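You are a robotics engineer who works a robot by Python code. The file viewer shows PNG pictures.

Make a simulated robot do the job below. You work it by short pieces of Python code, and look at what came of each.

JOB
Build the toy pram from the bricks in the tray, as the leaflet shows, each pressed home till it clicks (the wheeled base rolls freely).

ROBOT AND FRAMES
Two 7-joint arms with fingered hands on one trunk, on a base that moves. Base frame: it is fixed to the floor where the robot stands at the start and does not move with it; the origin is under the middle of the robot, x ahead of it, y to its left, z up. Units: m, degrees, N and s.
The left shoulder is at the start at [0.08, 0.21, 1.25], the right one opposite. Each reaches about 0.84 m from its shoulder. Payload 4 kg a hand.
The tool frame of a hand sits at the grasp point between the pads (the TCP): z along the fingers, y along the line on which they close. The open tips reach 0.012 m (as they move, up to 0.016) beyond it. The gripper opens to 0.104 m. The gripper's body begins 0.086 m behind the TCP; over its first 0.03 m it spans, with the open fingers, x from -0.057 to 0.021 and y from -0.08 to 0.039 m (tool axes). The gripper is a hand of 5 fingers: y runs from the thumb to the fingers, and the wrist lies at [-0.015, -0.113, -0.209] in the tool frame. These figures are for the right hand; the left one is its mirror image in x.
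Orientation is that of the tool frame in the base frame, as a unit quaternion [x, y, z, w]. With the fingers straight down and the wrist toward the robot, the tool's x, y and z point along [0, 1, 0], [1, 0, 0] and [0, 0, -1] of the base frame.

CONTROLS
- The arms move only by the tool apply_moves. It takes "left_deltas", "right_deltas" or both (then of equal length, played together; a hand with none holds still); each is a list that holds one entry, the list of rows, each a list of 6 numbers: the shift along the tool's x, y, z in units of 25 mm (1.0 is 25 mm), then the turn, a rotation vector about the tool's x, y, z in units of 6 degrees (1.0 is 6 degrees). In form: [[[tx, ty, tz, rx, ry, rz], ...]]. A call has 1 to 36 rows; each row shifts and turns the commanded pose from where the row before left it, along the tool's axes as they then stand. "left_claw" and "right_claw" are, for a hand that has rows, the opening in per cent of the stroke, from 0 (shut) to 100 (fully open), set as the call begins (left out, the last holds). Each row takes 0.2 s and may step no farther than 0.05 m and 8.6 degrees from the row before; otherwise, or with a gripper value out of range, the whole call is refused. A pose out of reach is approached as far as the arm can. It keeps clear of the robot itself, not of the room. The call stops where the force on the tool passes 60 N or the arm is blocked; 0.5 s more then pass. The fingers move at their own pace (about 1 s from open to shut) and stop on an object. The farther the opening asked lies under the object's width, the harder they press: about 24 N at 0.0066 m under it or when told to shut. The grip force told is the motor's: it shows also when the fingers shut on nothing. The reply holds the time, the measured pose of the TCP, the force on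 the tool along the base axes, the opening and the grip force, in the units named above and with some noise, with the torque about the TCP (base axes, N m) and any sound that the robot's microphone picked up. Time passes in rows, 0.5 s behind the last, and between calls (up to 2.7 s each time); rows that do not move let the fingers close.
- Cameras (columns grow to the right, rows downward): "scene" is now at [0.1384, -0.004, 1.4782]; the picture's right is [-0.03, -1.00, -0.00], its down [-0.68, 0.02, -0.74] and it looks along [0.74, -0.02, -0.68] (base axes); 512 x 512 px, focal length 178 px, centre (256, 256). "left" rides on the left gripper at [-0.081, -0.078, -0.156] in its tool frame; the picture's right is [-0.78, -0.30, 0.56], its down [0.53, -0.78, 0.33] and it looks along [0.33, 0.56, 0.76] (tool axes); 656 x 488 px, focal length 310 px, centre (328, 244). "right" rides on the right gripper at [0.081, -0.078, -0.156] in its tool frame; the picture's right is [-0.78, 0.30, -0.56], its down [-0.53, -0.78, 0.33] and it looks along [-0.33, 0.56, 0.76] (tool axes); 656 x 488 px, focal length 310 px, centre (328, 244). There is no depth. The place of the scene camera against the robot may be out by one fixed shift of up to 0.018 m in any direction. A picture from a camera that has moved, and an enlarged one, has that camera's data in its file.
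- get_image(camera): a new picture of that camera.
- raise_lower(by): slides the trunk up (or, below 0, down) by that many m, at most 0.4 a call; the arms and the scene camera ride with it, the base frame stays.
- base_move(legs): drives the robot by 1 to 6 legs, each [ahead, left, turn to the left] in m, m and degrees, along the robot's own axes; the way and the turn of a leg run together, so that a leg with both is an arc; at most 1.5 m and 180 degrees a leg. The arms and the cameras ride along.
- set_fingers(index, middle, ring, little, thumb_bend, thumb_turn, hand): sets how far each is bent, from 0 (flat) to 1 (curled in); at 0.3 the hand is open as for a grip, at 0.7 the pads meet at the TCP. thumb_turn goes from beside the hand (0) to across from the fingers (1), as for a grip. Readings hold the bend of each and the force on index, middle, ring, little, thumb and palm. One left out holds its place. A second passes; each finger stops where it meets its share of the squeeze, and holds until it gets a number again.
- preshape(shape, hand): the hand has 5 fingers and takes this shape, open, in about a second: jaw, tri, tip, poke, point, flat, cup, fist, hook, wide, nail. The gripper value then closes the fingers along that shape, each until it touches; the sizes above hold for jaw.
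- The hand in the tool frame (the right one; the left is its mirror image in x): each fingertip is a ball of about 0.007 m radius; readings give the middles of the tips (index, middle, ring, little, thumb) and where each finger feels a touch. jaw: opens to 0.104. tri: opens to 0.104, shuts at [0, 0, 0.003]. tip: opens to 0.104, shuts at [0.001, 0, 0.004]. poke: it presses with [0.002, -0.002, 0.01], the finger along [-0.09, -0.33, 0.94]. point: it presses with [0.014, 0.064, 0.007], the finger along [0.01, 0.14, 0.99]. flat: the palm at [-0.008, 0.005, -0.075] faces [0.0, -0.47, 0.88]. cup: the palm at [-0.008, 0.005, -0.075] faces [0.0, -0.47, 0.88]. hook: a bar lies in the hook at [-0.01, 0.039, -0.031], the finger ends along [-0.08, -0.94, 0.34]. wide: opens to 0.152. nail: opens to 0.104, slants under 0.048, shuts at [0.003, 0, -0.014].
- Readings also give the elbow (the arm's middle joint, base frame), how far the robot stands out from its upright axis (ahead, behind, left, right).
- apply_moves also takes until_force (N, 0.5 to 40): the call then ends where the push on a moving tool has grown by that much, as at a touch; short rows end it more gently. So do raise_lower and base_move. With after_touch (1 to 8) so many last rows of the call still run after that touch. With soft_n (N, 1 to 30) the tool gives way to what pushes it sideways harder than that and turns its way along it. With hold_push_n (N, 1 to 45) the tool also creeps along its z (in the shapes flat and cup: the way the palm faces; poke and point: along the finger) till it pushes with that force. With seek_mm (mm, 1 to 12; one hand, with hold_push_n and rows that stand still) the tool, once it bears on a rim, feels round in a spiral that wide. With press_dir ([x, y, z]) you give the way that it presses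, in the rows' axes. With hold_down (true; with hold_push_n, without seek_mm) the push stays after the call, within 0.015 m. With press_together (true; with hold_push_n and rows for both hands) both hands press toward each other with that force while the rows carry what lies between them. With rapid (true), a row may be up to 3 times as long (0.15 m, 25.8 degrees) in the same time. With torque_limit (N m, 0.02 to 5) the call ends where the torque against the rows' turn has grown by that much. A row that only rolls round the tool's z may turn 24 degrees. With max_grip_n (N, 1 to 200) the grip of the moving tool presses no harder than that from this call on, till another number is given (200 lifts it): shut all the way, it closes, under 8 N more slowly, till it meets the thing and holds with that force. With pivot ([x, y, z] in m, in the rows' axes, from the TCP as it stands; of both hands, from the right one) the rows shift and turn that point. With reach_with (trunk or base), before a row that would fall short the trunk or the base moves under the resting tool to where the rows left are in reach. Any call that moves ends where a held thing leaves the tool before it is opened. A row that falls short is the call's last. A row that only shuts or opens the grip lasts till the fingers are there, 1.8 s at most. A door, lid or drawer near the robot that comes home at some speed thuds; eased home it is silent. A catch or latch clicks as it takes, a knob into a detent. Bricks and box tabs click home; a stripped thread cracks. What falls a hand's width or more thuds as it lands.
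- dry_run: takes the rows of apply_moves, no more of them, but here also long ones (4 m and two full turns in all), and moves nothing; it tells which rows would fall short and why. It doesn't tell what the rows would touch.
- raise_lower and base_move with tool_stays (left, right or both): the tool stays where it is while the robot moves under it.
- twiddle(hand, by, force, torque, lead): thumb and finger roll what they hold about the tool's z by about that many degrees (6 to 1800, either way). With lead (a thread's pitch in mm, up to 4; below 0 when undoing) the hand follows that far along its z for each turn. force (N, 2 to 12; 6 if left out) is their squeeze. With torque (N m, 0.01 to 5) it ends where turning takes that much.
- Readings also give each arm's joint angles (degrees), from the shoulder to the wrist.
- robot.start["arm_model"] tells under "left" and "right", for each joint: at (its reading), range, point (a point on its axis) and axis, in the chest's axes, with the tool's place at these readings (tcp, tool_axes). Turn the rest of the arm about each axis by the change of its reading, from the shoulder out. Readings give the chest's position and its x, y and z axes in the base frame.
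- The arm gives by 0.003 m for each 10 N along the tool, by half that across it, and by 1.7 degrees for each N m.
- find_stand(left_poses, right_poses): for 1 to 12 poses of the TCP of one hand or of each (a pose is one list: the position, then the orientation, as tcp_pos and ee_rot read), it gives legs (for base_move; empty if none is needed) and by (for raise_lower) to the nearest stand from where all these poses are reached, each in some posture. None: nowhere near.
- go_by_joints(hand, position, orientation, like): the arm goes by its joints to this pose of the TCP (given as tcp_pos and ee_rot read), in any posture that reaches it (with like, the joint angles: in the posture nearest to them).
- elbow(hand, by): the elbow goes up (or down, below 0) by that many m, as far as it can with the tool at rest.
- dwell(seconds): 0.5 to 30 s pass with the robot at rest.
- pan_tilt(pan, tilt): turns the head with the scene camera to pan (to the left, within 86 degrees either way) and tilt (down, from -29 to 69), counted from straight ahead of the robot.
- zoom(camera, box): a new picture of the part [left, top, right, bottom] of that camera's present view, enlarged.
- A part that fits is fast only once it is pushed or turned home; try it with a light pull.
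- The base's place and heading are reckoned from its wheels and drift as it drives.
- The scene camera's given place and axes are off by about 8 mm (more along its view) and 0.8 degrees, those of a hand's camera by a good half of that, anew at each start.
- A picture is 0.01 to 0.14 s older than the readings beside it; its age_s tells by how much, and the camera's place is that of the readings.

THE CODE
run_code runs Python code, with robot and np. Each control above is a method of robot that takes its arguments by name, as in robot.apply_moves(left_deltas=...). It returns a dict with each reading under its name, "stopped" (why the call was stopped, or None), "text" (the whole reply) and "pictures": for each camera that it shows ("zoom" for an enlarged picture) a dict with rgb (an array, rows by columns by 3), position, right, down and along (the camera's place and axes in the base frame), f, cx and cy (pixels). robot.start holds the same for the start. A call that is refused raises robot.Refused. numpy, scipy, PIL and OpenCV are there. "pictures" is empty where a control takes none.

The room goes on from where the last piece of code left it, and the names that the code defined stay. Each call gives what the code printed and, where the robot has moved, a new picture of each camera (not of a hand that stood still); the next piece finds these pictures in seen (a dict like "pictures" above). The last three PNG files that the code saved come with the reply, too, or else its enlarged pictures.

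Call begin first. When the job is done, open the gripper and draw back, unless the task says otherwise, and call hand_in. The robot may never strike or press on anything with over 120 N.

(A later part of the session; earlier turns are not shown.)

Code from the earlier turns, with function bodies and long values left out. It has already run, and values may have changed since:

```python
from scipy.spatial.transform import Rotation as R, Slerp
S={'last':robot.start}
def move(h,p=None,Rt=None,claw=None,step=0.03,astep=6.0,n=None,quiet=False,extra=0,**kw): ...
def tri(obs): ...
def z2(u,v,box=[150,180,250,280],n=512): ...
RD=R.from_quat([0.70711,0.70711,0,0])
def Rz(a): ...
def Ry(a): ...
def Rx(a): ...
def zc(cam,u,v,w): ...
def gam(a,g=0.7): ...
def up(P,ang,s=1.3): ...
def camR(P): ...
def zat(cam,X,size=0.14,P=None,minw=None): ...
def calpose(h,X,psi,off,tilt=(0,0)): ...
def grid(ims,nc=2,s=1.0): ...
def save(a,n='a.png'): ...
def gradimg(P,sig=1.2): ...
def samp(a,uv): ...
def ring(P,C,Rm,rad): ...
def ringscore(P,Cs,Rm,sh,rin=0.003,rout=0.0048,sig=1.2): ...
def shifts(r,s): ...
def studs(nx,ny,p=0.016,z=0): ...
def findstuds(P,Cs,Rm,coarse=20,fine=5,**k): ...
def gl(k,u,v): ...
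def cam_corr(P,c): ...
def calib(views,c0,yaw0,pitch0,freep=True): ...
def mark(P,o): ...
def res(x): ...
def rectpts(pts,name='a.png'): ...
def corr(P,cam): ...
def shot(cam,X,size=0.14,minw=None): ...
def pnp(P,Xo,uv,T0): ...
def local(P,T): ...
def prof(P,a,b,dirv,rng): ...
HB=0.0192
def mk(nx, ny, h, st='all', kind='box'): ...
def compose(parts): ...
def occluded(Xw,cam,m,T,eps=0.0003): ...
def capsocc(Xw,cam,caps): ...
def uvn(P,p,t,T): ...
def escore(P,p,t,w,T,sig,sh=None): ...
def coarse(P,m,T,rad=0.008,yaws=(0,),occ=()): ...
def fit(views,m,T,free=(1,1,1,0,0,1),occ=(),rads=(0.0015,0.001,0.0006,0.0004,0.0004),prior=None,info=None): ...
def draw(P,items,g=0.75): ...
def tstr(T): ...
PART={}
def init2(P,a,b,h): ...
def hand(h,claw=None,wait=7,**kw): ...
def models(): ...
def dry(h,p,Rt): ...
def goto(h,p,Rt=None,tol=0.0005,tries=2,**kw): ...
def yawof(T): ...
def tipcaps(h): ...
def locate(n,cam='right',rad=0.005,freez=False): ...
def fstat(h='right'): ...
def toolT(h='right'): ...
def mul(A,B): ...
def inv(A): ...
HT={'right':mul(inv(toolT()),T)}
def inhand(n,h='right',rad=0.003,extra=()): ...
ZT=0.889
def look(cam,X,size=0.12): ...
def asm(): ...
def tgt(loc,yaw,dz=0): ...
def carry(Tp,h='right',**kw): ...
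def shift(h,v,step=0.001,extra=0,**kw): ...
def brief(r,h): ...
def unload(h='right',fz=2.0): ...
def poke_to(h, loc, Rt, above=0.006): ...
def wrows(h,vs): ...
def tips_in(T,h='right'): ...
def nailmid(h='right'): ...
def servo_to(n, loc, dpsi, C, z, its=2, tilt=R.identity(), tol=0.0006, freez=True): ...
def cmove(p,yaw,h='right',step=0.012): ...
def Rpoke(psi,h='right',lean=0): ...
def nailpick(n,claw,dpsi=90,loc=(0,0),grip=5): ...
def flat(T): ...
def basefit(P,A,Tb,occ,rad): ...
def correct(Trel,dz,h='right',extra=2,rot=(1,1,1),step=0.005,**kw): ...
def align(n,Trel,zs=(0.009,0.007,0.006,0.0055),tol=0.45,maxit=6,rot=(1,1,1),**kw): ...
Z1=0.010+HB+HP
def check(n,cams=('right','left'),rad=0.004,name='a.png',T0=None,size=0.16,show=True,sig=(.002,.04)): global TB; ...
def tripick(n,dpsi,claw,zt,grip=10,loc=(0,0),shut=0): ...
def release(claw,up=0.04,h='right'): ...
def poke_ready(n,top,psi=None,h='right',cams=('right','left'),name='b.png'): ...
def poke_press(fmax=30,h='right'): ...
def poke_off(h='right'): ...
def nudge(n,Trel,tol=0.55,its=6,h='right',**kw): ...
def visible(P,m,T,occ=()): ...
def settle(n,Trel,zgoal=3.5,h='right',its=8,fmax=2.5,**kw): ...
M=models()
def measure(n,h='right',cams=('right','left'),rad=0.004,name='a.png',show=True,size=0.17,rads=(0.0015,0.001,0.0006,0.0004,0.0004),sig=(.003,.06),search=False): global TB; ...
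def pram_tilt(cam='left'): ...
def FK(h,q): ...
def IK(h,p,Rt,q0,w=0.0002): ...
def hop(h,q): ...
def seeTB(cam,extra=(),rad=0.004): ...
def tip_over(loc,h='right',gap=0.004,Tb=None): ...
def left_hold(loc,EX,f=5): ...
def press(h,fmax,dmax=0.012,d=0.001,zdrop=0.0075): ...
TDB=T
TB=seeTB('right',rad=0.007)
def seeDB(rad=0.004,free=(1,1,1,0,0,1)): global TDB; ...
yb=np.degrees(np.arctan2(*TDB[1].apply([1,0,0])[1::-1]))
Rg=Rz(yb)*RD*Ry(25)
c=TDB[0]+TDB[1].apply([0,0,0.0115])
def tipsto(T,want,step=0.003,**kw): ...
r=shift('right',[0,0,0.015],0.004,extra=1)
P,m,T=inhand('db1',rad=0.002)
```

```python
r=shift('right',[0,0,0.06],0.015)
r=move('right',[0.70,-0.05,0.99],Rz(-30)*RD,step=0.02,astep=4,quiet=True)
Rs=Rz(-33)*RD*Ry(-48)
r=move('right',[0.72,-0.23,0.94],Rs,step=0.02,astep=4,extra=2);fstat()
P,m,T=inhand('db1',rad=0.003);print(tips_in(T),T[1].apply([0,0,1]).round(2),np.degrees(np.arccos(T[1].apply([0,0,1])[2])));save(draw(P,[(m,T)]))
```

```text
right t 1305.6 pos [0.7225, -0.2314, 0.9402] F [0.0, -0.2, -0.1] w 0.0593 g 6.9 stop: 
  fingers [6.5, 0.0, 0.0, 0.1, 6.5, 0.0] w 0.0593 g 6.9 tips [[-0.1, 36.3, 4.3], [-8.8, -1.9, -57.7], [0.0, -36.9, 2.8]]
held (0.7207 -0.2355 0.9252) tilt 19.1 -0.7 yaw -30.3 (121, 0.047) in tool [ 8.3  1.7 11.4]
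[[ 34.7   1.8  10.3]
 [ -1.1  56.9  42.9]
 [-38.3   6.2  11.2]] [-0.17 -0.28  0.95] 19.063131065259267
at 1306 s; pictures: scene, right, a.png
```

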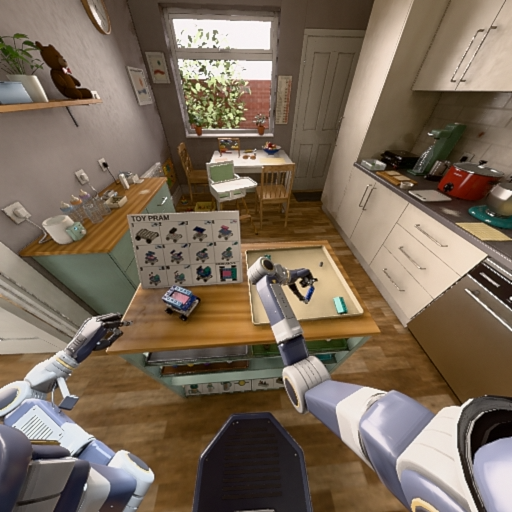

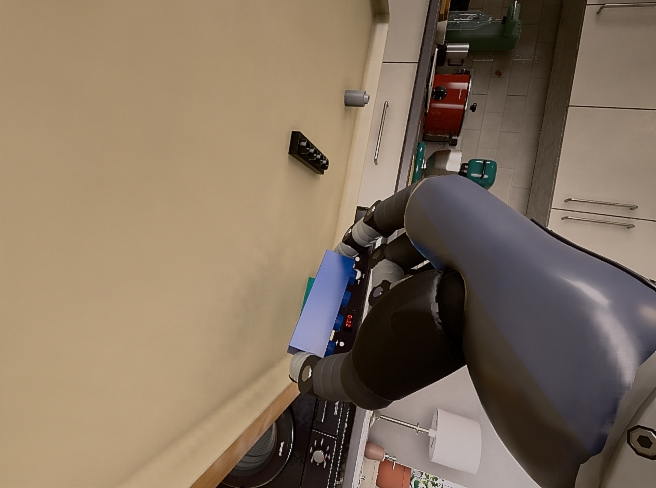

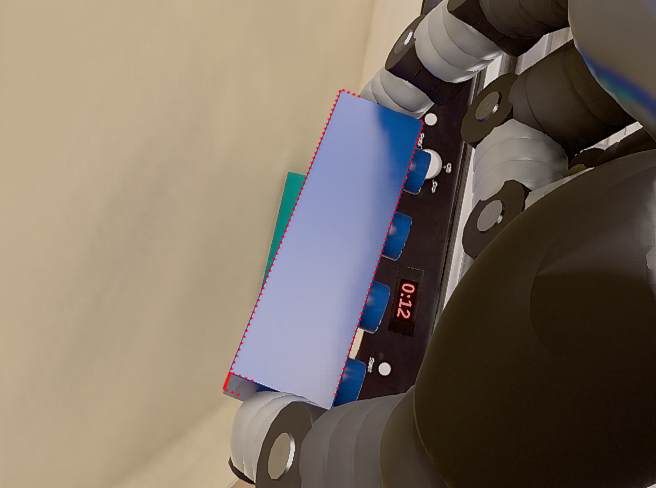

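```python
r=shift('right',[0,0,-0.026],0.004,until_force=2.5,extra=1);brief(r,'right')
r=shift('right',[0,0,-0.014],0.001,until_force=1.8);brief(r,'right');fstat()
P,m,T=inhand('db1',rad=0.003);print(tips_in(T),np.degrees(np.arccos(T[1].apply([0,0,1])[2])));save(draw(P,[(m,T)]))
```

```text
right t 1307.4 pos [0.7218, -0.2307, 0.9136] F [-0.6, -0.4, 0.1] w 0.0594 g 6.6 stop: 
right t 1310.2 pos [0.7222, -0.2326, 0.9048] F [0.4, 0.6, 0.6] w 0.0587 g 6.9 stop: stopped in row 11 (right hand): the force on the tool changed by as much as was asked; the commanded pose now 
  fingers [6.3, 0.0, 0.0, 0.0, 6.5, 0.0] w 0.0587 g 6.9 tips [[-0.1, 36.3, 4.3], [-8.8, -1.9, -57.7], [0.0, -37.2, 2.8]]
held (0.7204 -0.2367 0.8899) tilt 17.6 -0.7 yaw -30.5 (122, 0.063) in tool [ 7.3  2.1 12.1]
[[ 34.4   2.5   9.8]
 [ -1.3  57.   43.6]
 [-39.    7.2  10.7]] 17.589763520458714
at 1310 s; pictures: scene, right, a.png
```

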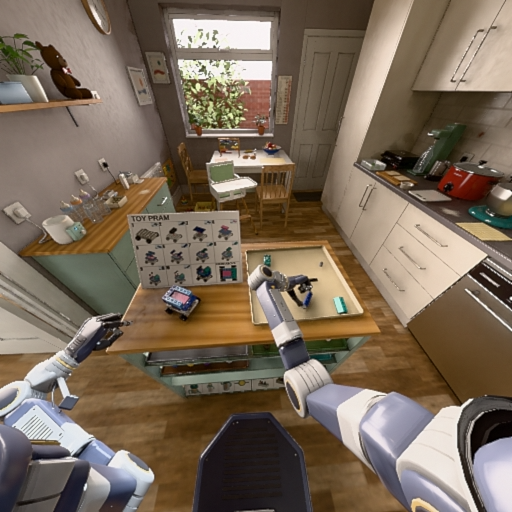

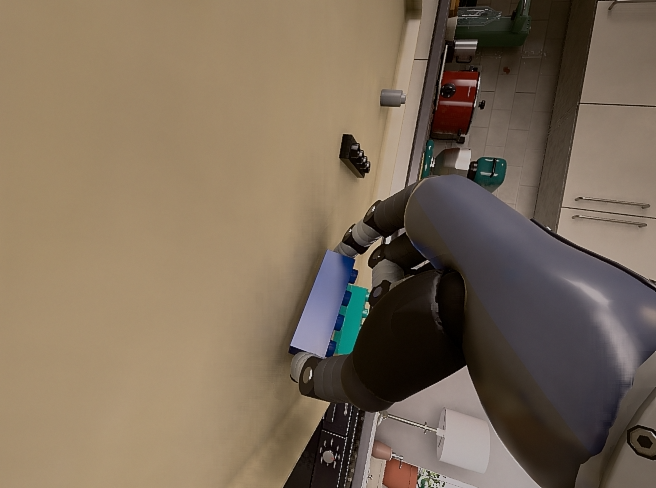

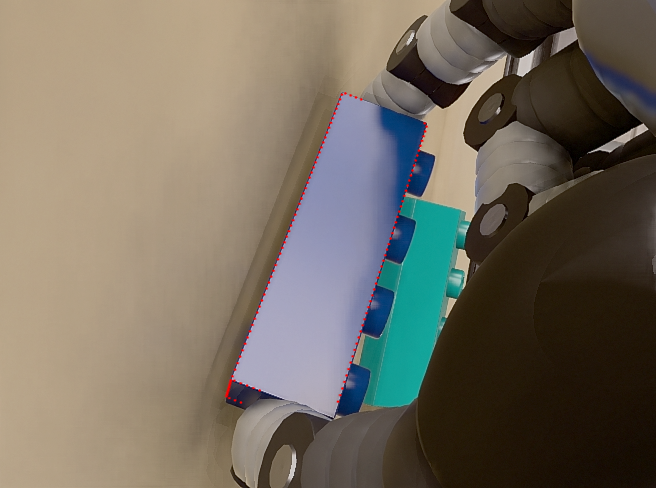

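```python
r=shift('right',[0,0,-0.001],0.001,extra=2);brief(r,'right')
r=hand('right',None,wait=5,max_grip_n=1);fstat()
r=hand('right',74,wait=7);brief(r,'right')
r=shift('right',[0,0,0.04],0.008,extra=1,max_grip_n=12)
Rg=Rz(-31+90)*RD
r=move('right',[0.722,-0.232,0.99],Rz(-20)*RD,quiet=True)
r=move('right',[0.722,-0.232,0.97],Rg,claw=34,extra=2)
PART['db1']=('b14',(np.array([0.722,-0.234,ZT]),Rz(-31)))
P,m,T=locate('db1',rad=0.01);save(draw(P,[(m,T)]))
```

```text
right t 1310.8 pos [0.7218, -0.2309, 0.9041] F [-1.3, 1.0, 2.6] w 0.0587 g 6.7 stop: 
  fingers [1.5, 0.0, 0.1, 0.1, 1.5, 0.0] w 0.0609 g 0.9 tips [[0.3, 38.0, 4.5], [-8.5, -4.1, -50.0], [-0.1, -38.7, 2.7]]
right t 1314.6 pos [0.7224, -0.2313, 0.902] F [-0.2, -0.6, 0.3] w 0.0749 g 0.0 stop: 
right t 1321.4 pos [0.722, -0.2311, 0.97] F [-0.1, -0.3, -0.6] w 0.0338 g 0.0 stop: 
db1 (0.7224 -0.2313 0.8890) tilt 0.0 0.0 yaw -32.5 (333, 0.107)
at 1321 s; pictures: scene, right, a.png
```

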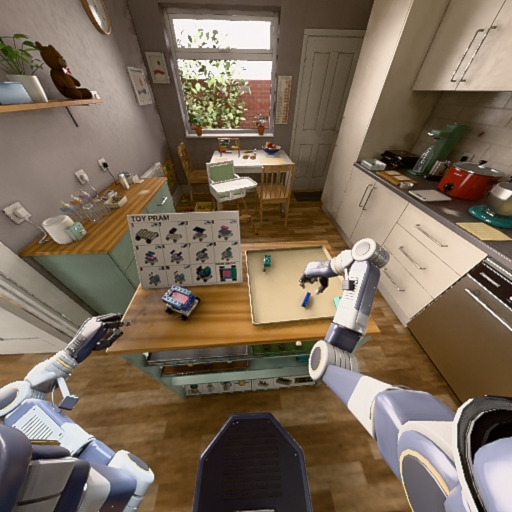

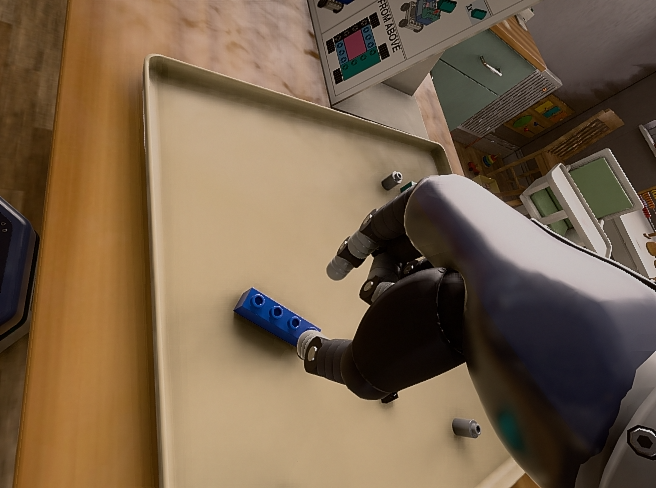

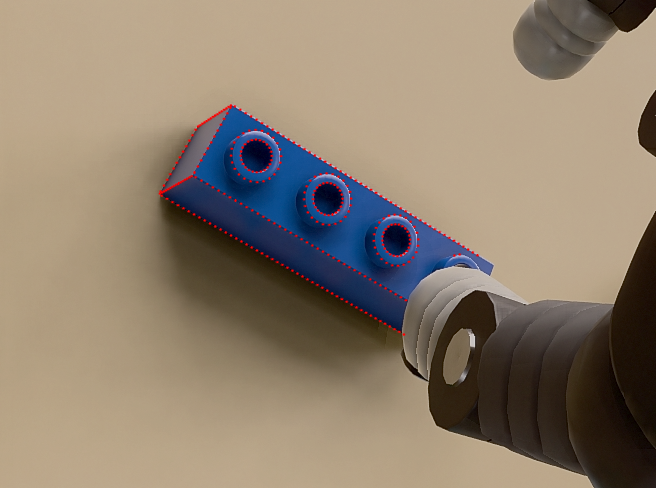

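```python
P,m,T=tripick('db1',90,34,0.0185,grip=10,shut=5)
r=hand('right',None,wait=5,max_grip_n=17);fstat()
P,m,T=inhand('db1',rad=0.002);print(tips_in(T));save(draw(P,[(m,T)]))
```

```text
every row is in reach
db1 (0.7215 -0.2309 0.8890) tilt 0.0 0.0 yaw -32.6 (352, 0.11)
db1 (0.7220 -0.2307 0.8879) tilt 0.0 0.0 yaw -32.5 (359, 0.108)
  err [ -0.1  -1.1 -14.5]
db1 (0.7227 -0.2305 0.8880) tilt 0.0 0.0 yaw -32.4 (379, 0.108)
  err [-0.4  0.4 -0.3]
db1 (0.7227 -0.2305 0.8881) tilt 0.0 0.0 yaw -32.4 (377, 0.111)
  err [-0.4  0.4 -4.3]
db1 (0.7220 -0.2302 0.8880) tilt 0.0 0.0 yaw -32.4 (387, 0.108)
  err [0.6 0.3 0.2]
right t 1328.0 pos [0.7225, -0.2309, 0.9094] F [0.1, -0.3, 0.4] w 0.0338 g 0.1 stop: 
db1 (0.7237 -0.2307 0.8879) tilt 0.0 0.0 yaw -32.6 (326, 0.108)
tool in part [-0.2 -0.7 20.3]
  fingers [5.0, 0.1, 0.1, 0.0, 4.9, 0.1] w 0.01 g 5.5 tips [[0.7, 10.9, 4.0], [-7.8, -3.8, -56.6], [0.1, -16.2, 3.2]]
  fingers [10.4, 0.1, 0.0, 0.0, 10.3, 0.1] w 0.01 g 9.7 tips [[0.5, 10.1, 4.0], [-7.8, -2.6, -58.2], [0.0, -15.1, 3.2]]
db1 (0.7210 -0.2348 0.8880) tilt 0.0 0.0 yaw -31.1 (221, 0.129)
[[ -0.2  11.7  14.9]
 [  7.8  -1.1  77.2]
 [ -0.3 -13.5  15.8]]
right t 1333.9 pos [0.722, -0.232, 0.9213] F [0.4, 0.4, 0.0] w 0.01 g 10.5 stop: 
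held (0.7204 -0.2340 0.9012) tilt -1.6 -0.5 yaw -31.6 (270, 0.104) in tool [-0.  -2.3 18.7]
  fingers [12.9, 0.0, 0.0, 0.1, 12.9, 0.0] w 0.0088 g 12.1 tips [[0.5, 10.1, 4.0], [-7.8, -2.6, -58.2], [0.8, -14.8, 2.9]]
held (0.7201 -0.2337 0.9009) tilt -2.4 -0.3 yaw -29.7 (265, 0.107) in tool [ 0.4 -2.3 18.8]
[[  0.6  11.8  15.2]
 [  8.4  -3.8  76.9]
 [ -1.  -13.1  15.4]]
at 1335 s; pictures: scene, right, a.png
```

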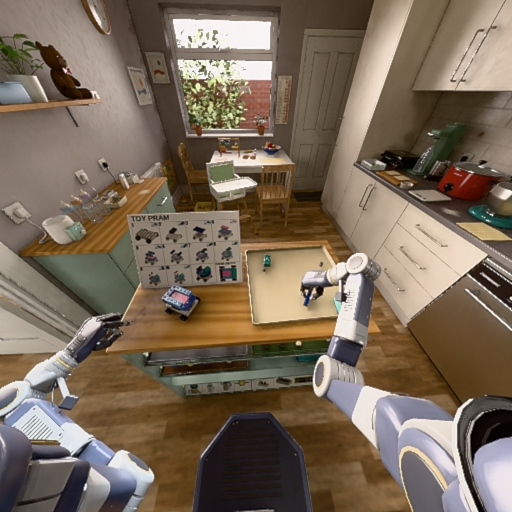

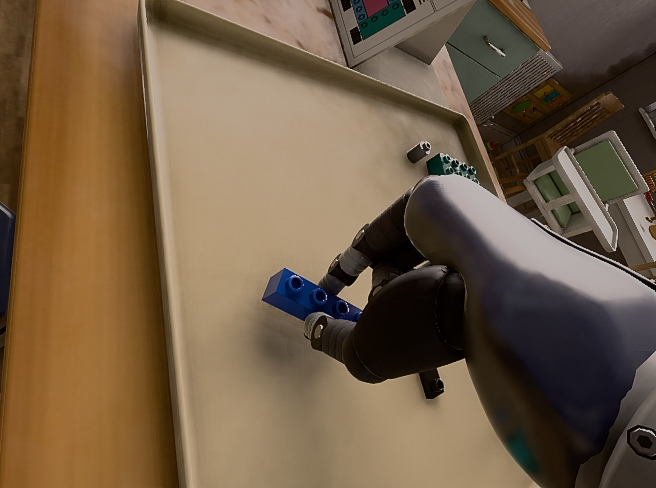

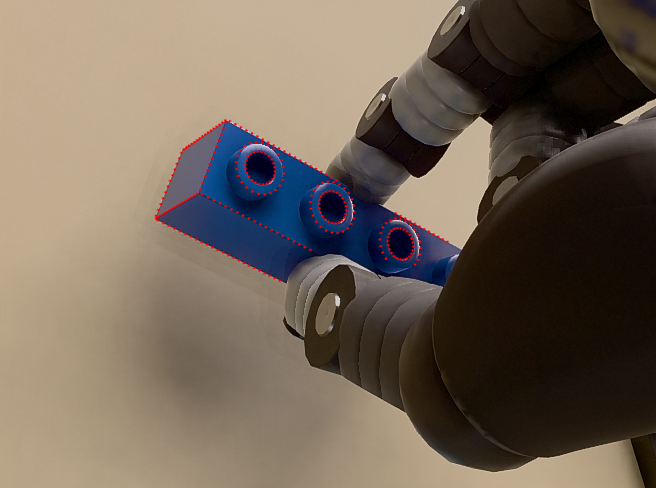

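```python
LOC=np.array([-0.040,0,Z1]);YAW=-90
yw=yawof(TB)+YAW
cmove([0.72,-0.22,0.97],yw,step=0.015);cmove([0.68,0.08,0.98],yw,step=0.015)
Tp=tgt(LOC,YAW,0.035);cmove(Tp[0],yw)
P,m,T=inhand('db1',rad=0.002);fstat()
TB=seeTB('right',rad=0.005);print(tstr(TB),S['fit'])
carry(tgt(LOC,YAW,0.026))
Trel=measure('db1',rad=0.004)
```

```text
held (0.6965 0.2054 0.9764) tilt -0.7 -0.1 yaw -26.8 (262, 0.108) in tool [-0.2 -2.6 19.1]
  fingers [12.1, 0.0, 0.0, 0.0, 12.0, 0.0] w 0.0085 g 12.5 tips [[0.5, 10.1, 4.0], [-7.8, -2.6, -58.2], [-0.2, -15.8, 2.7]]
(0.7147 0.2427 0.9066) tilt 0.2 0.9 yaw 64.8 (1413, 0.092)
right (0.7138 0.2425 0.9052) tilt 0.2 0.9 yaw 64.9 (1270, 0.099); left (0.7143 0.2423 0.9059) tilt 0.1 0.3 yaw 65.3 (664, 0.122); 
OFF [-1.85  0.55 27.03] deg [ 0.3  0.  -0.7] (one cam [-1.5  0.2 26.2] ) in tool [ 0.3 -2.9 18.2] [ 177.2    0.2 -179.9]
at 1347 s; pictures: scene, right, a.png
```

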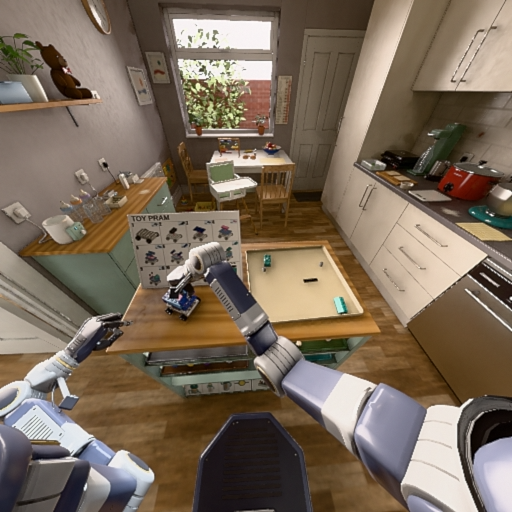

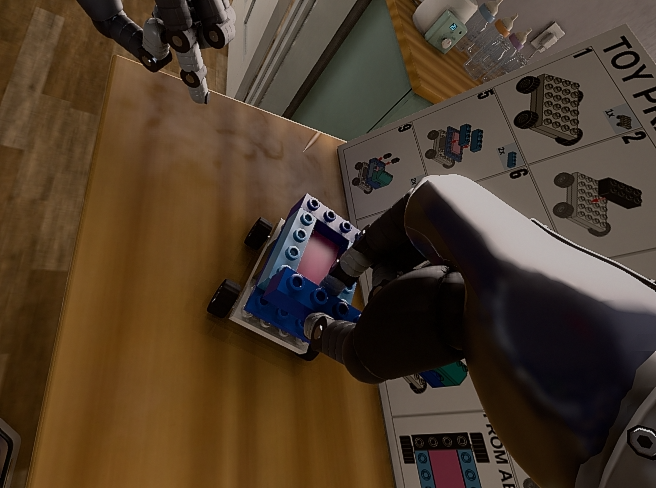

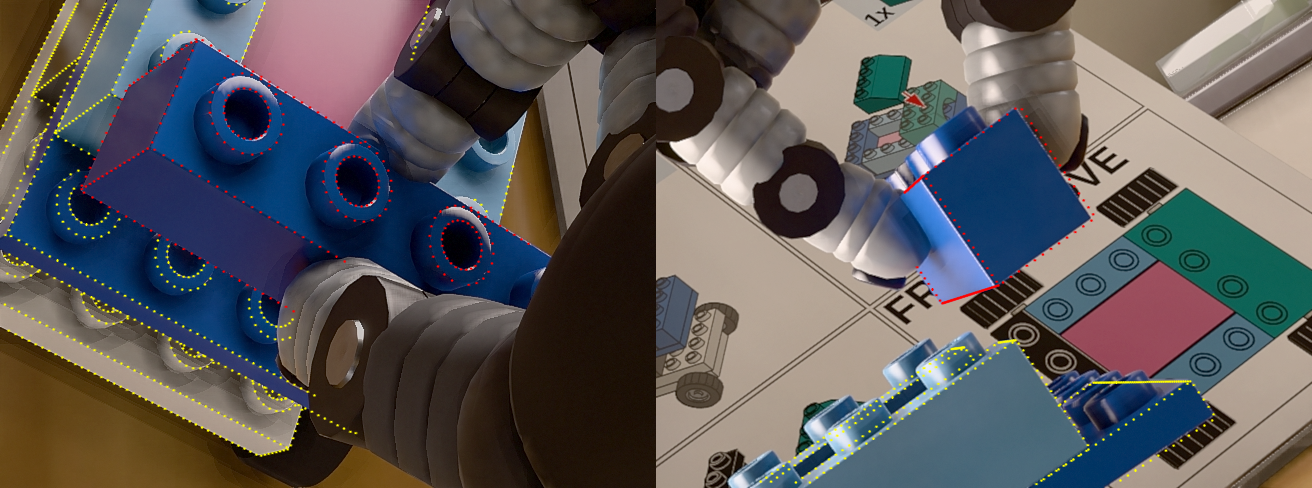

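```python
L0=LOC.copy();LOC=L0+[-0.0012,0,0]
correct(Trel,0.015,until_force=3);Trel=measure('db1',rad=0.002,show=False)
correct(Trel,0.009,until_force=3);Trel=measure('db1',rad=0.002,show=False)
LOC=L0
Trel=align('db1',Trel,zs=(0.007,0.006,0.0055),maxit=5)
Trel=measure('db1',rad=0.002);brief(S['last'],'right')
```

```text
OFF [-0.87 -0.53 14.47] deg [-0.1  0.1 -0.3] (one cam [-0.6 -0.8 13.8] ) in tool [ 0.3 -2.9 18.2] [ 177.4    0.2 -179.9]
OFF [0.07 0.14 9.38] deg [-0.6  0.1  0.2] (one cam [ 0.3 -0.   8.8] ) in tool [ 0.2 -2.9 18.2] [ 177.2    0.3 -179.9]
OFF [-0.38 -0.01  6.92] deg [ 0.2 -0.1  0.2] (one cam [-0.2 -0.2  6.4] ) in tool [ 0.2 -2.8 18.3] [ 177.3    0.2 -179.8]
OFF [-0.38  0.5   6.14] deg [ 0.1 -0.1 -0.2] (one cam [-0.2  0.4  5.6] ) in tool [ 0.2 -2.8 18.3] [ 177.3    0.3 -179.9]
OFF [-0.42  0.57  5.21] deg [ 0.3  0.2 -0.2] (one cam [-0.1  0.4  4.7] ) in tool [ 0.3 -2.9 18.3] [ 177.     0.1 -179.9]
OFF [ 0.03 -0.74  5.48] deg [-0.4 -0.2  0.2] (one cam [ 0.3 -0.9  4.7] ) in tool [ 0.3 -2.9 18.1] [ 177.3    0.3 -179.9]
OFF [-0.06 -0.61  5.45] deg [-0.1  0.1  0.2] (one cam [ 0.3 -0.8  4.8] ) in tool [ 0.3 -3.  18.3] [ 177.     0.1 -179.9]
right (0.7147 0.2436 0.9054) tilt 0.2 0.9 yaw 64.9 (1187, 0.079); left (0.7130 0.2430 0.9060) tilt 0.2 0.2 yaw 65.3 (687, 0.141); 
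OFF [-0.06 -0.61  5.46] deg [-0.2  0.1  0.2] (one cam [ 0.3 -0.8  4.9] ) in tool [ 0.3 -2.9 18.3] [ 177.     0.1 -179.9]
right t 1352.2 pos [0.6996, 0.2083, 0.9671] F [-0.2, -0.4, -0.1] w 0.0086 g 12.8 stop:
at 1352 s; pictures: scene, right, a.png
```

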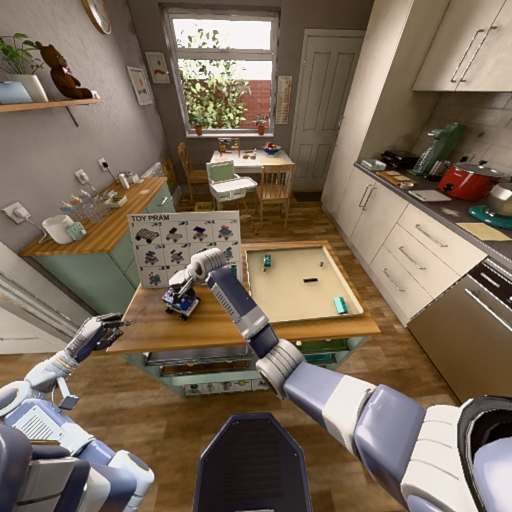

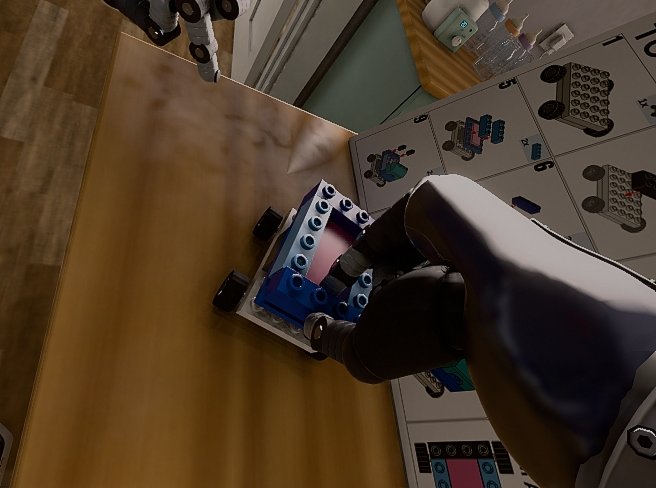

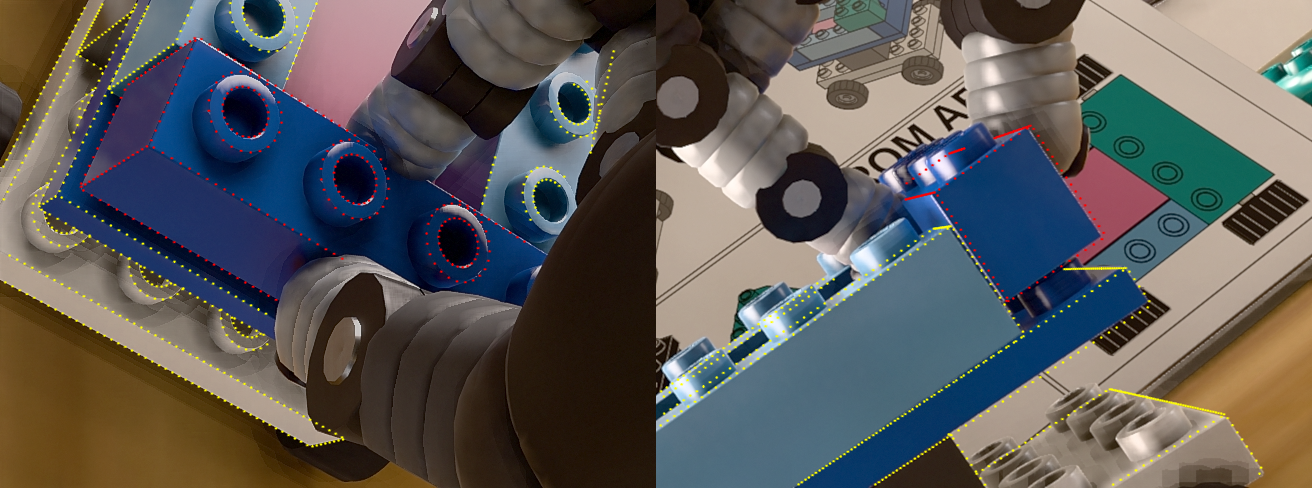

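```python
Trel=nudge('db1',Trel,tol=0.45,its=4)
Trel=settle('db1',Trel,zgoal=3.6)
Trel=measure('db1',rad=0.002);brief(S['last'],'right');fstat()
```

```text
OFF [0.02 0.07 4.8 ] deg [-0.2 -0.   0.2] (one cam [-0.   0.1  4.9] ) in tool [ 0.  -2.6 19. ] [ 177.1    0.1 -179.9]
OFF [ 3.7  -0.81  5.45] deg [-3.2 -0.6 -2.1] (one cam [ 3.8 -0.9  5.2] ) in tool [-1.  -2.8 17.9] [ 178.2    3.2 -177.8]
   F [-0.4, -0.5, -0.3] base tilt [0.2 0.5]
right (0.7137 0.2421 0.9070) tilt 0.1 0.7 yaw 64.9 (691, 0.066); left (0.7135 0.2439 0.9063) tilt 0.3 0.3 yaw 68.5 (479, 0.119); 
OFF [ 2.1  -1.65  2.58] deg [-2.9 -0.1 -2.1] (one cam [ 2.  -1.6  2.8] ) in tool [-1.5 -2.3 19.7] [ 177.4    3.  -177.7]
right t 1354.2 pos [0.7, 0.2091, 0.9669] F [-0.4, -0.5, -0.3] w 0.0087 g 14.0 stop: 
  fingers [12.4, 0.0, 0.1, 0.0, 12.7, 0.0] w 0.0087 g 14.0 tips [[0.5, 10.1, 4.0], [-7.8, -2.6, -58.2], [-0.1, -15.6, 2.8]]
at 1355 s; pictures: scene, a.png
```

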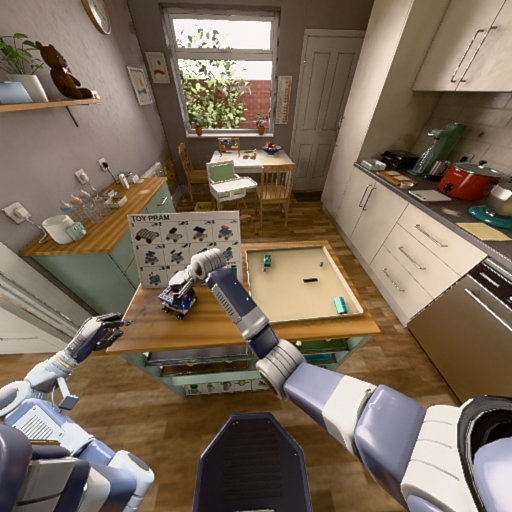

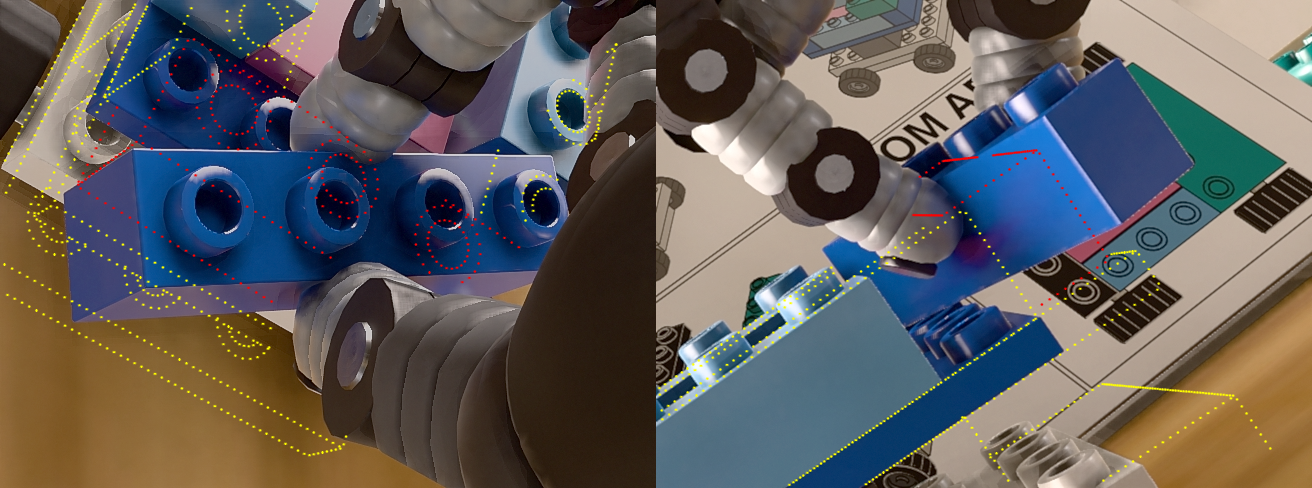

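```python
r=hand('right',None,wait=4,max_grip_n=7);fstat()
r=shift('right',[0,0,0.025],0.004,extra=2);brief(r,'right');fstat()
Tt=toolT();P=look('right',Tt[0]-[0,0,0.015],0.13);Pl=look('left',Tt[0]-[0,0,0.015],0.13)
save(grid([gam(P['rgb'],0.75),gam(Pl['rgb'],0.75)],2))
```

```text
fingers [6.6, 0.1, 0.1, 0.0, 6.7, 0.0] w 0.0088 g 6.8 tips [[1.3, 10.6, 4.6], [-7.8, -2.6, -58.2], [2.6, -15.7, 2.7]]
right t 1357.7 pos [0.6998, 0.2092, 0.992] F [-1.1, 0.7, -0.6] w 0.0084 g 7.6 stop: 
  fingers [6.5, 0.0, 0.0, 0.1, 6.7, 0.1] w 0.0084 g 7.6 tips [[1.3, 10.6, 4.6], [-7.8, -2.6, -58.2], [2.6, -15.7, 2.7]]
at 1358 s; pictures: scene, right, a.png
```

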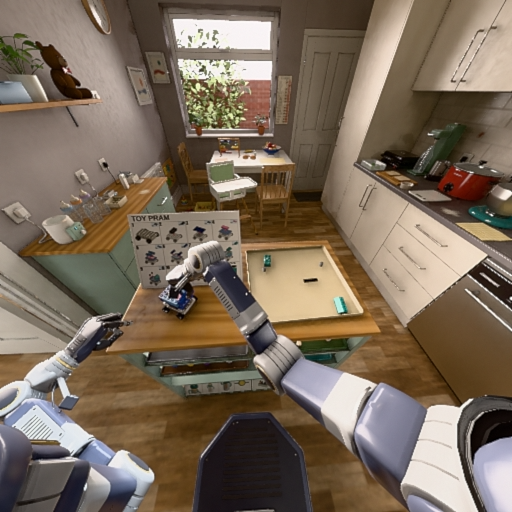

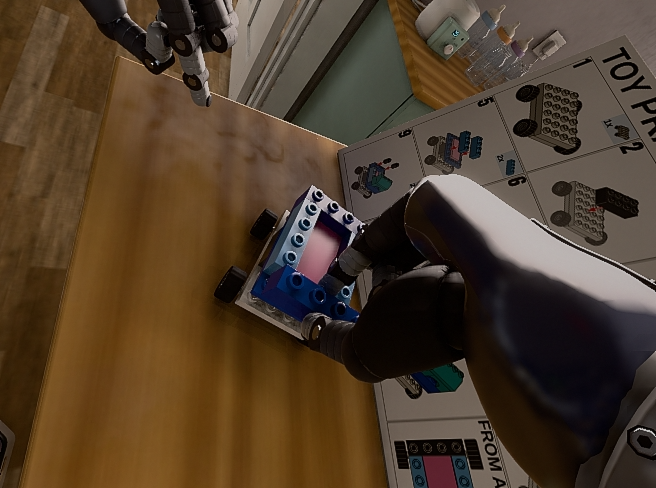

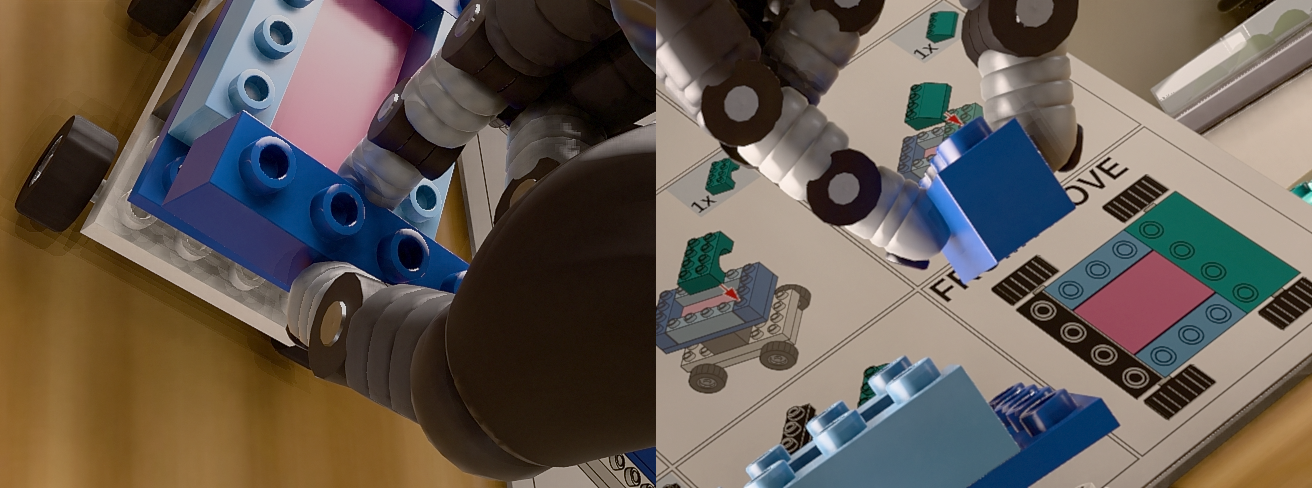

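```python
A=asm()
P=look('right',TB[0]+Rz(65).apply([0.012,0,0.035]),0.2)
T0=mul(flat(TB),(np.array([0.014,0,0]),R.identity()))
TB=basefit(P,A,T0,[],0.008);print(tstr(TB),S['fit'])
Tl=seeTB('left',rad=0.005);S['dTBleft']=Tl[0]-TB[0];print(tstr(Tl),S['fit'])
HT['right']=(np.array([0.001,-0.0026,0.019]),R.from_euler('xyz',[177,0,180],degrees=True))
P,m,T=inhand('db1',rad=0.003);print(tips_in(T))
Trel=measure('db1',rad=0.003,search=True)
```

```text
(0.7208 0.2567 0.9064) tilt 0.1 0.8 yaw 65.0 (1301, 0.094)
(0.7202 0.2559 0.9060) tilt 0.2 0.4 yaw 65.5 (717, 0.116)
held (0.6967 0.2091 0.9716) tilt -0.0 1.9 yaw -26.3 (260, 0.105) in tool [ 1.6 -2.7 19. ]
[[ -0.5  12.8  14.9]
 [  7.   -2.4  77.5]
 [ -1.1 -13.6  15.8]]
right (0.7208 0.2567 0.9063) tilt 0.1 0.9 yaw 65.0 (1212, 0.089); left (0.7202 0.2562 0.9062) tilt -0.0 0.4 yaw 66.2 (606, 0.101); 
OFF [-14.38   1.81  29.03] deg [ 1.6 -1.1 -1.3] (one cam [-14.2   1.7  28.6] ) in tool [ 1.6 -2.7 18.8] [ 178.1   -1.6 -178.3]
at 1358 s; pictures: a.png
```

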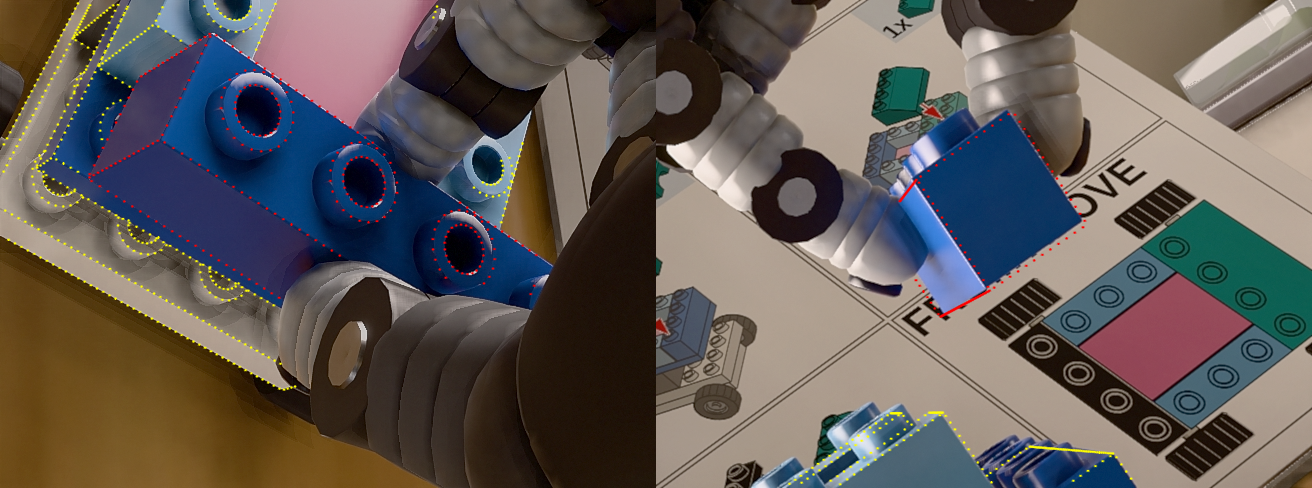

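```python
L0=np.array([-0.040,0,Z1]);LOC=L0+[-0.0014,0,0]
correct(Trel,0.026,until_force=3);Trel=measure('db1',rad=0.002,show=False)
correct(Trel,0.015,until_force=3);Trel=measure('db1',rad=0.002,show=False)
correct(Trel,0.009,until_force=3);Trel=measure('db1',rad=0.002,show=False)
LOC=L0
Trel=align('db1',Trel,zs=(0.007,0.006,0.0055),maxit=4)
Trel=nudge('db1',Trel,tol=0.45,its=4)
Trel=settle('db1',Trel,zgoal=3.6)
Trel=measure('db1',rad=0.002);brief(S['last'],'right');fstat()
```

```text
OFF [-0.46  0.41 26.41] deg [ 1.3  0.  -0.3] (one cam [-0.1  0.  25.6] ) in tool [ 1.9 -2.9 18.5] [ 178.    -2.  -178.3]
OFF [-0.34 -0.37 14.98] deg [-0.6 -0.   0.6] (one cam [ 0.  -0.7 14.1] ) in tool [ 1.4 -2.8 18.4] [ 178.1   -1.5 -179.2]
OFF [-0.1  -1.13  8.8 ] deg [-0.4 -0.2  2.7] (one cam [ 0.1 -1.4  8.2] ) in tool [ 0.6 -2.9 18.5] [178.6  -1.2 178.6]
OFF [-0.48 -0.9   7.14] deg [-0.   0.  -1.1] (one cam [-0.2 -1.2  6.6] ) in tool [ 0.9 -3.1 18.5] [ 178.5   -1.5 -180. ]
OFF [0.09 0.16 5.92] deg [-0.  -0.5 -0.2] (one cam [ 0.3 -0.1  5.3] ) in tool [ 0.9 -3.  18.5] [ 178.8   -1.3 -180. ]
OFF [0.06 0.85 4.71] deg [-0.1 -0.2 -0.2] (one cam [0.1 0.8 4.7] ) in tool [ 0.7 -2.8 19. ] [ 178.5   -1.3 -180. ]
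   F [0.8, 0.1, 0.7] base tilt [0.2 0.8]
OFF [0.24 0.09 5.51] deg [ 0.1 -0.2 -0.3] (one cam [ 0.5 -0.2  4.8] ) in tool [ 0.9 -3.1 18.4] [ 178.5   -1.4 -179.9]
   F [0.7, -0.4, -0.4] base tilt [0.1 0.8]
OFF [ 0.37 -0.05  4.22] deg [-0.  -0.2 -0.2] (one cam [ 0.4 -0.1  4. ] ) in tool [ 0.7 -2.9 18.9] [ 178.5   -1.3 -179.9]
   F [0.6, 0.9, 1.0] base tilt [0.2 0.9]
OFF [-0.03  0.03  3.7 ] deg [ 0.2 -0.3 -0.3] (one cam [ 0.2 -0.2  3.2] ) in tool [ 1.  -3.  18.6] [ 178.6   -1.5 -179.9]
   F [-0.6, 0.5, 0.0] base tilt [0.2 0.9]
OFF [ 0.08 -0.11  3.41] deg [-0.1 -0.4 -0.2] (one cam [ 0.1 -0.2  3.2] ) in tool [ 0.8 -2.9 18.6] [ 178.7   -1.2 -179.9]
   F [-0.5, 0.2, 1.6] base tilt [0.1 0.9]
right (0.7219 0.2559 0.9051) tilt 0.1 0.9 yaw 65.0 (1134, 0.086); left (0.7200 0.2563 0.9059) tilt 0.2 0.2 yaw 65.4 (624, 0.115); 
OFF [ 0.03 -0.13  3.48] deg [-0.2 -0.4 -0.3] (one cam [ 0.1 -0.2  3.3] ) in tool [ 0.8 -2.9 18.6] [ 178.7   -1.1 -179.9]
right t 1367.2 pos [0.7066, 0.2227, 0.9651] F [-0.5, 0.2, 1.6] w 0.0095 g 7.0 stop: 
  fingers [7.3, 0.0, 0.0, 0.1, 7.3, 0.1] w 0.0095 g 7.0 tips [[1.5, 10.8, 3.6], [-7.8, -2.6, -58.2], [1.2, -16.7, 2.9]]
at 1367 s; pictures: scene, right, a.png
```

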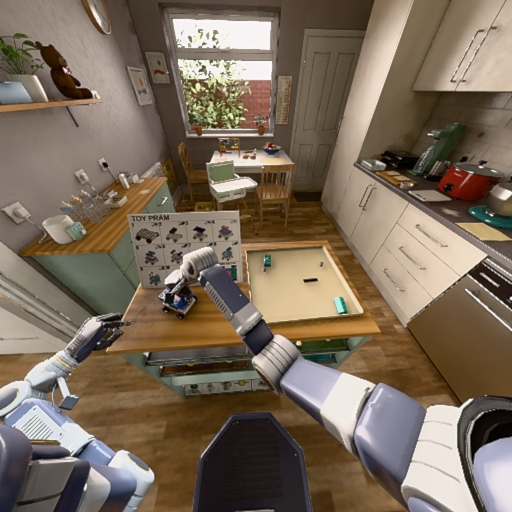

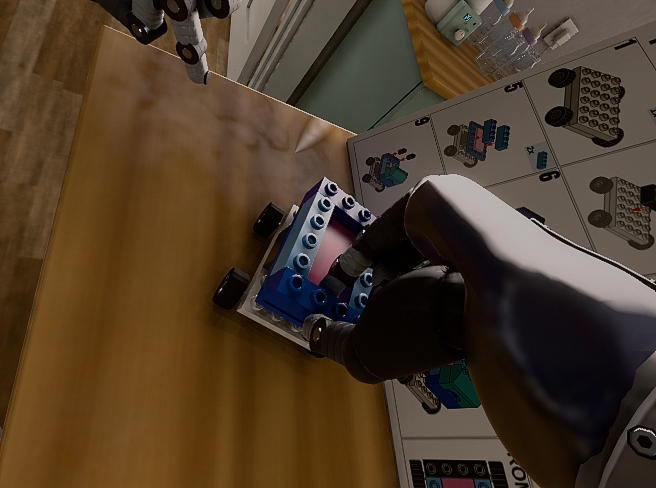

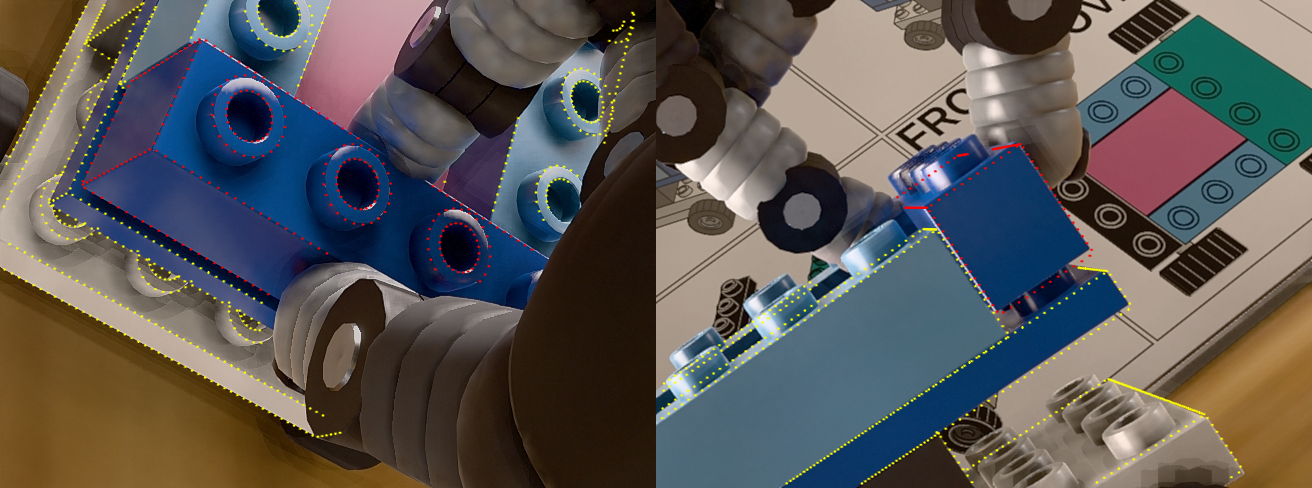

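```python
r=shift('right',[0,0,-0.001],0.0005,extra=3);brief(r,'right')
r=shift('right',Rz(yawof(TB)).apply([-0.03,0,0]),0.002,extra=3);brief(r,'right')
TB=(TB[0]+Rz(yawof(TB)).apply([-0.03,0,0]),TB[1])
Trel=measure('db1',rad=0.004);fstat()
X=TB[0]+TB[1].apply([0.04,0.008,Z1+HB+0.004])
for psi in (-45,-60,-75):
    print(psi,dry('left',X+[0,0,0.012],Rpoke(psi,'left')))
```

```text
right t 1368.3 pos [0.7063, 0.2229, 0.965] F [-0.8, 0.9, 1.6] w 0.0094 g 6.8 stop: 
right t 1372.2 pos [0.6935, 0.1947, 0.9655] F [-1.2, 0.7, 2.2] w 0.0095 g 6.7 stop: 
right (0.7075 0.2279 0.9068) tilt 0.1 0.5 yaw 65.0 (1169, 0.067); left (0.7069 0.2285 0.9060) tilt 0.3 0.1 yaw 65.4 (813, 0.115); 
OFF [-0.09 -0.02  3.42] deg [ 0.   0.1 -0.2] (one cam [ 0.1 -0.2  3.1] ) in tool [ 0.8 -2.8 18.1] [178.6  -1.4 180. ]
  fingers [7.0, 0.0, 0.1, 0.1, 7.1, 0.1] w 0.0095 g 6.7 tips [[1.5, 10.8, 3.6], [-7.8, -2.6, -58.2], [-0.3, -14.9, 2.5]]
-45 every row is in reach
-60 every row is in reach
-75 every row is in reach
at 1372 s; pictures: scene, right, a.png
```

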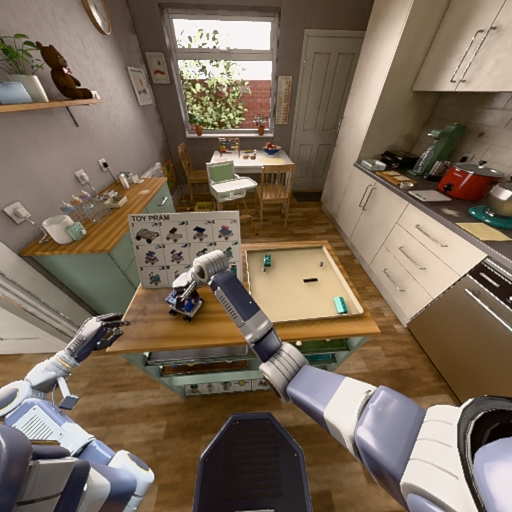

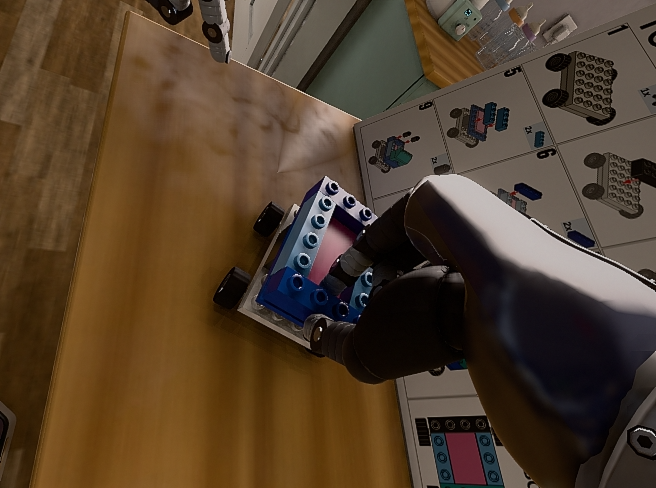

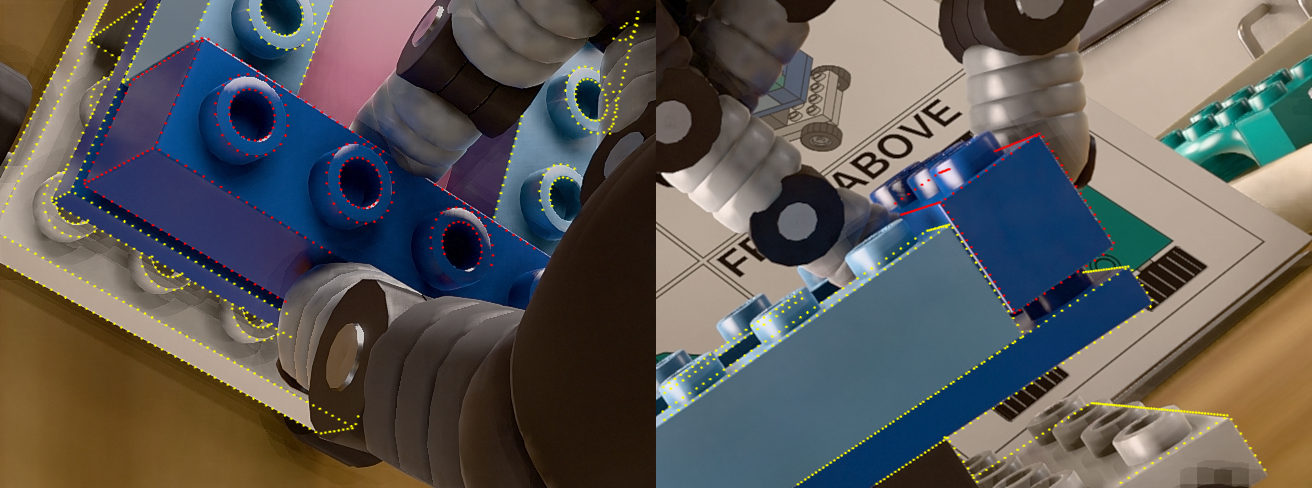

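```python
RpL2=Rpoke(-55,'left')
locL=np.array([0.04,0.008,Z1+HB+0.0042])
X=TB[0]+TB[1].apply(locL)
move('left',[0.65,0.38,1.0],Rz(-42)*Ry(-30)*RD,quiet=True,astep=4)
r=move('left',X+TB[1].apply([0.035,0,0.03]),RpL2,step=0.015,astep=4,until_force=4)
r=move('left',X+TB[1].apply([0.012,0,0.025]),RpL2,step=0.005,until_force=3,extra=1)
EX=[(M['b14'],(-0.04,0,Z1+0.0034),-90)]
Tl=seeTB('left',EX,0.006);S['dTBleft']=Tl[0]-TB[0];print(tstr(Tl),S['fit'],tips_in(Tl,'left')[0]);brief(S['last'],'right')
save(draw(S['Pleft'],[(S['A'],Tl)]))
```

```text
left t 1379.3 pos [0.7338, 0.2991, 0.9958] F [-0.5, 0.9, -0.8] w 0.0 g 0.1 stop: 
left t 1380.7 pos [0.7226, 0.2799, 0.9915] F [0.3, 0.0, -0.1] w 0.0 g 0.0 stop: 
(0.7083 0.2285 0.9064) tilt -0.0 -0.3 yaw 65.9 (1504, 0.119) [50.5  7.4 82.8]
right t 1380.7 pos [0.6938, 0.1947, 0.9653] F [-1.4, 0.6, 1.1] w 0.0095 g 6.8 stop:
at 1381 s; pictures: scene, left, a.png
```

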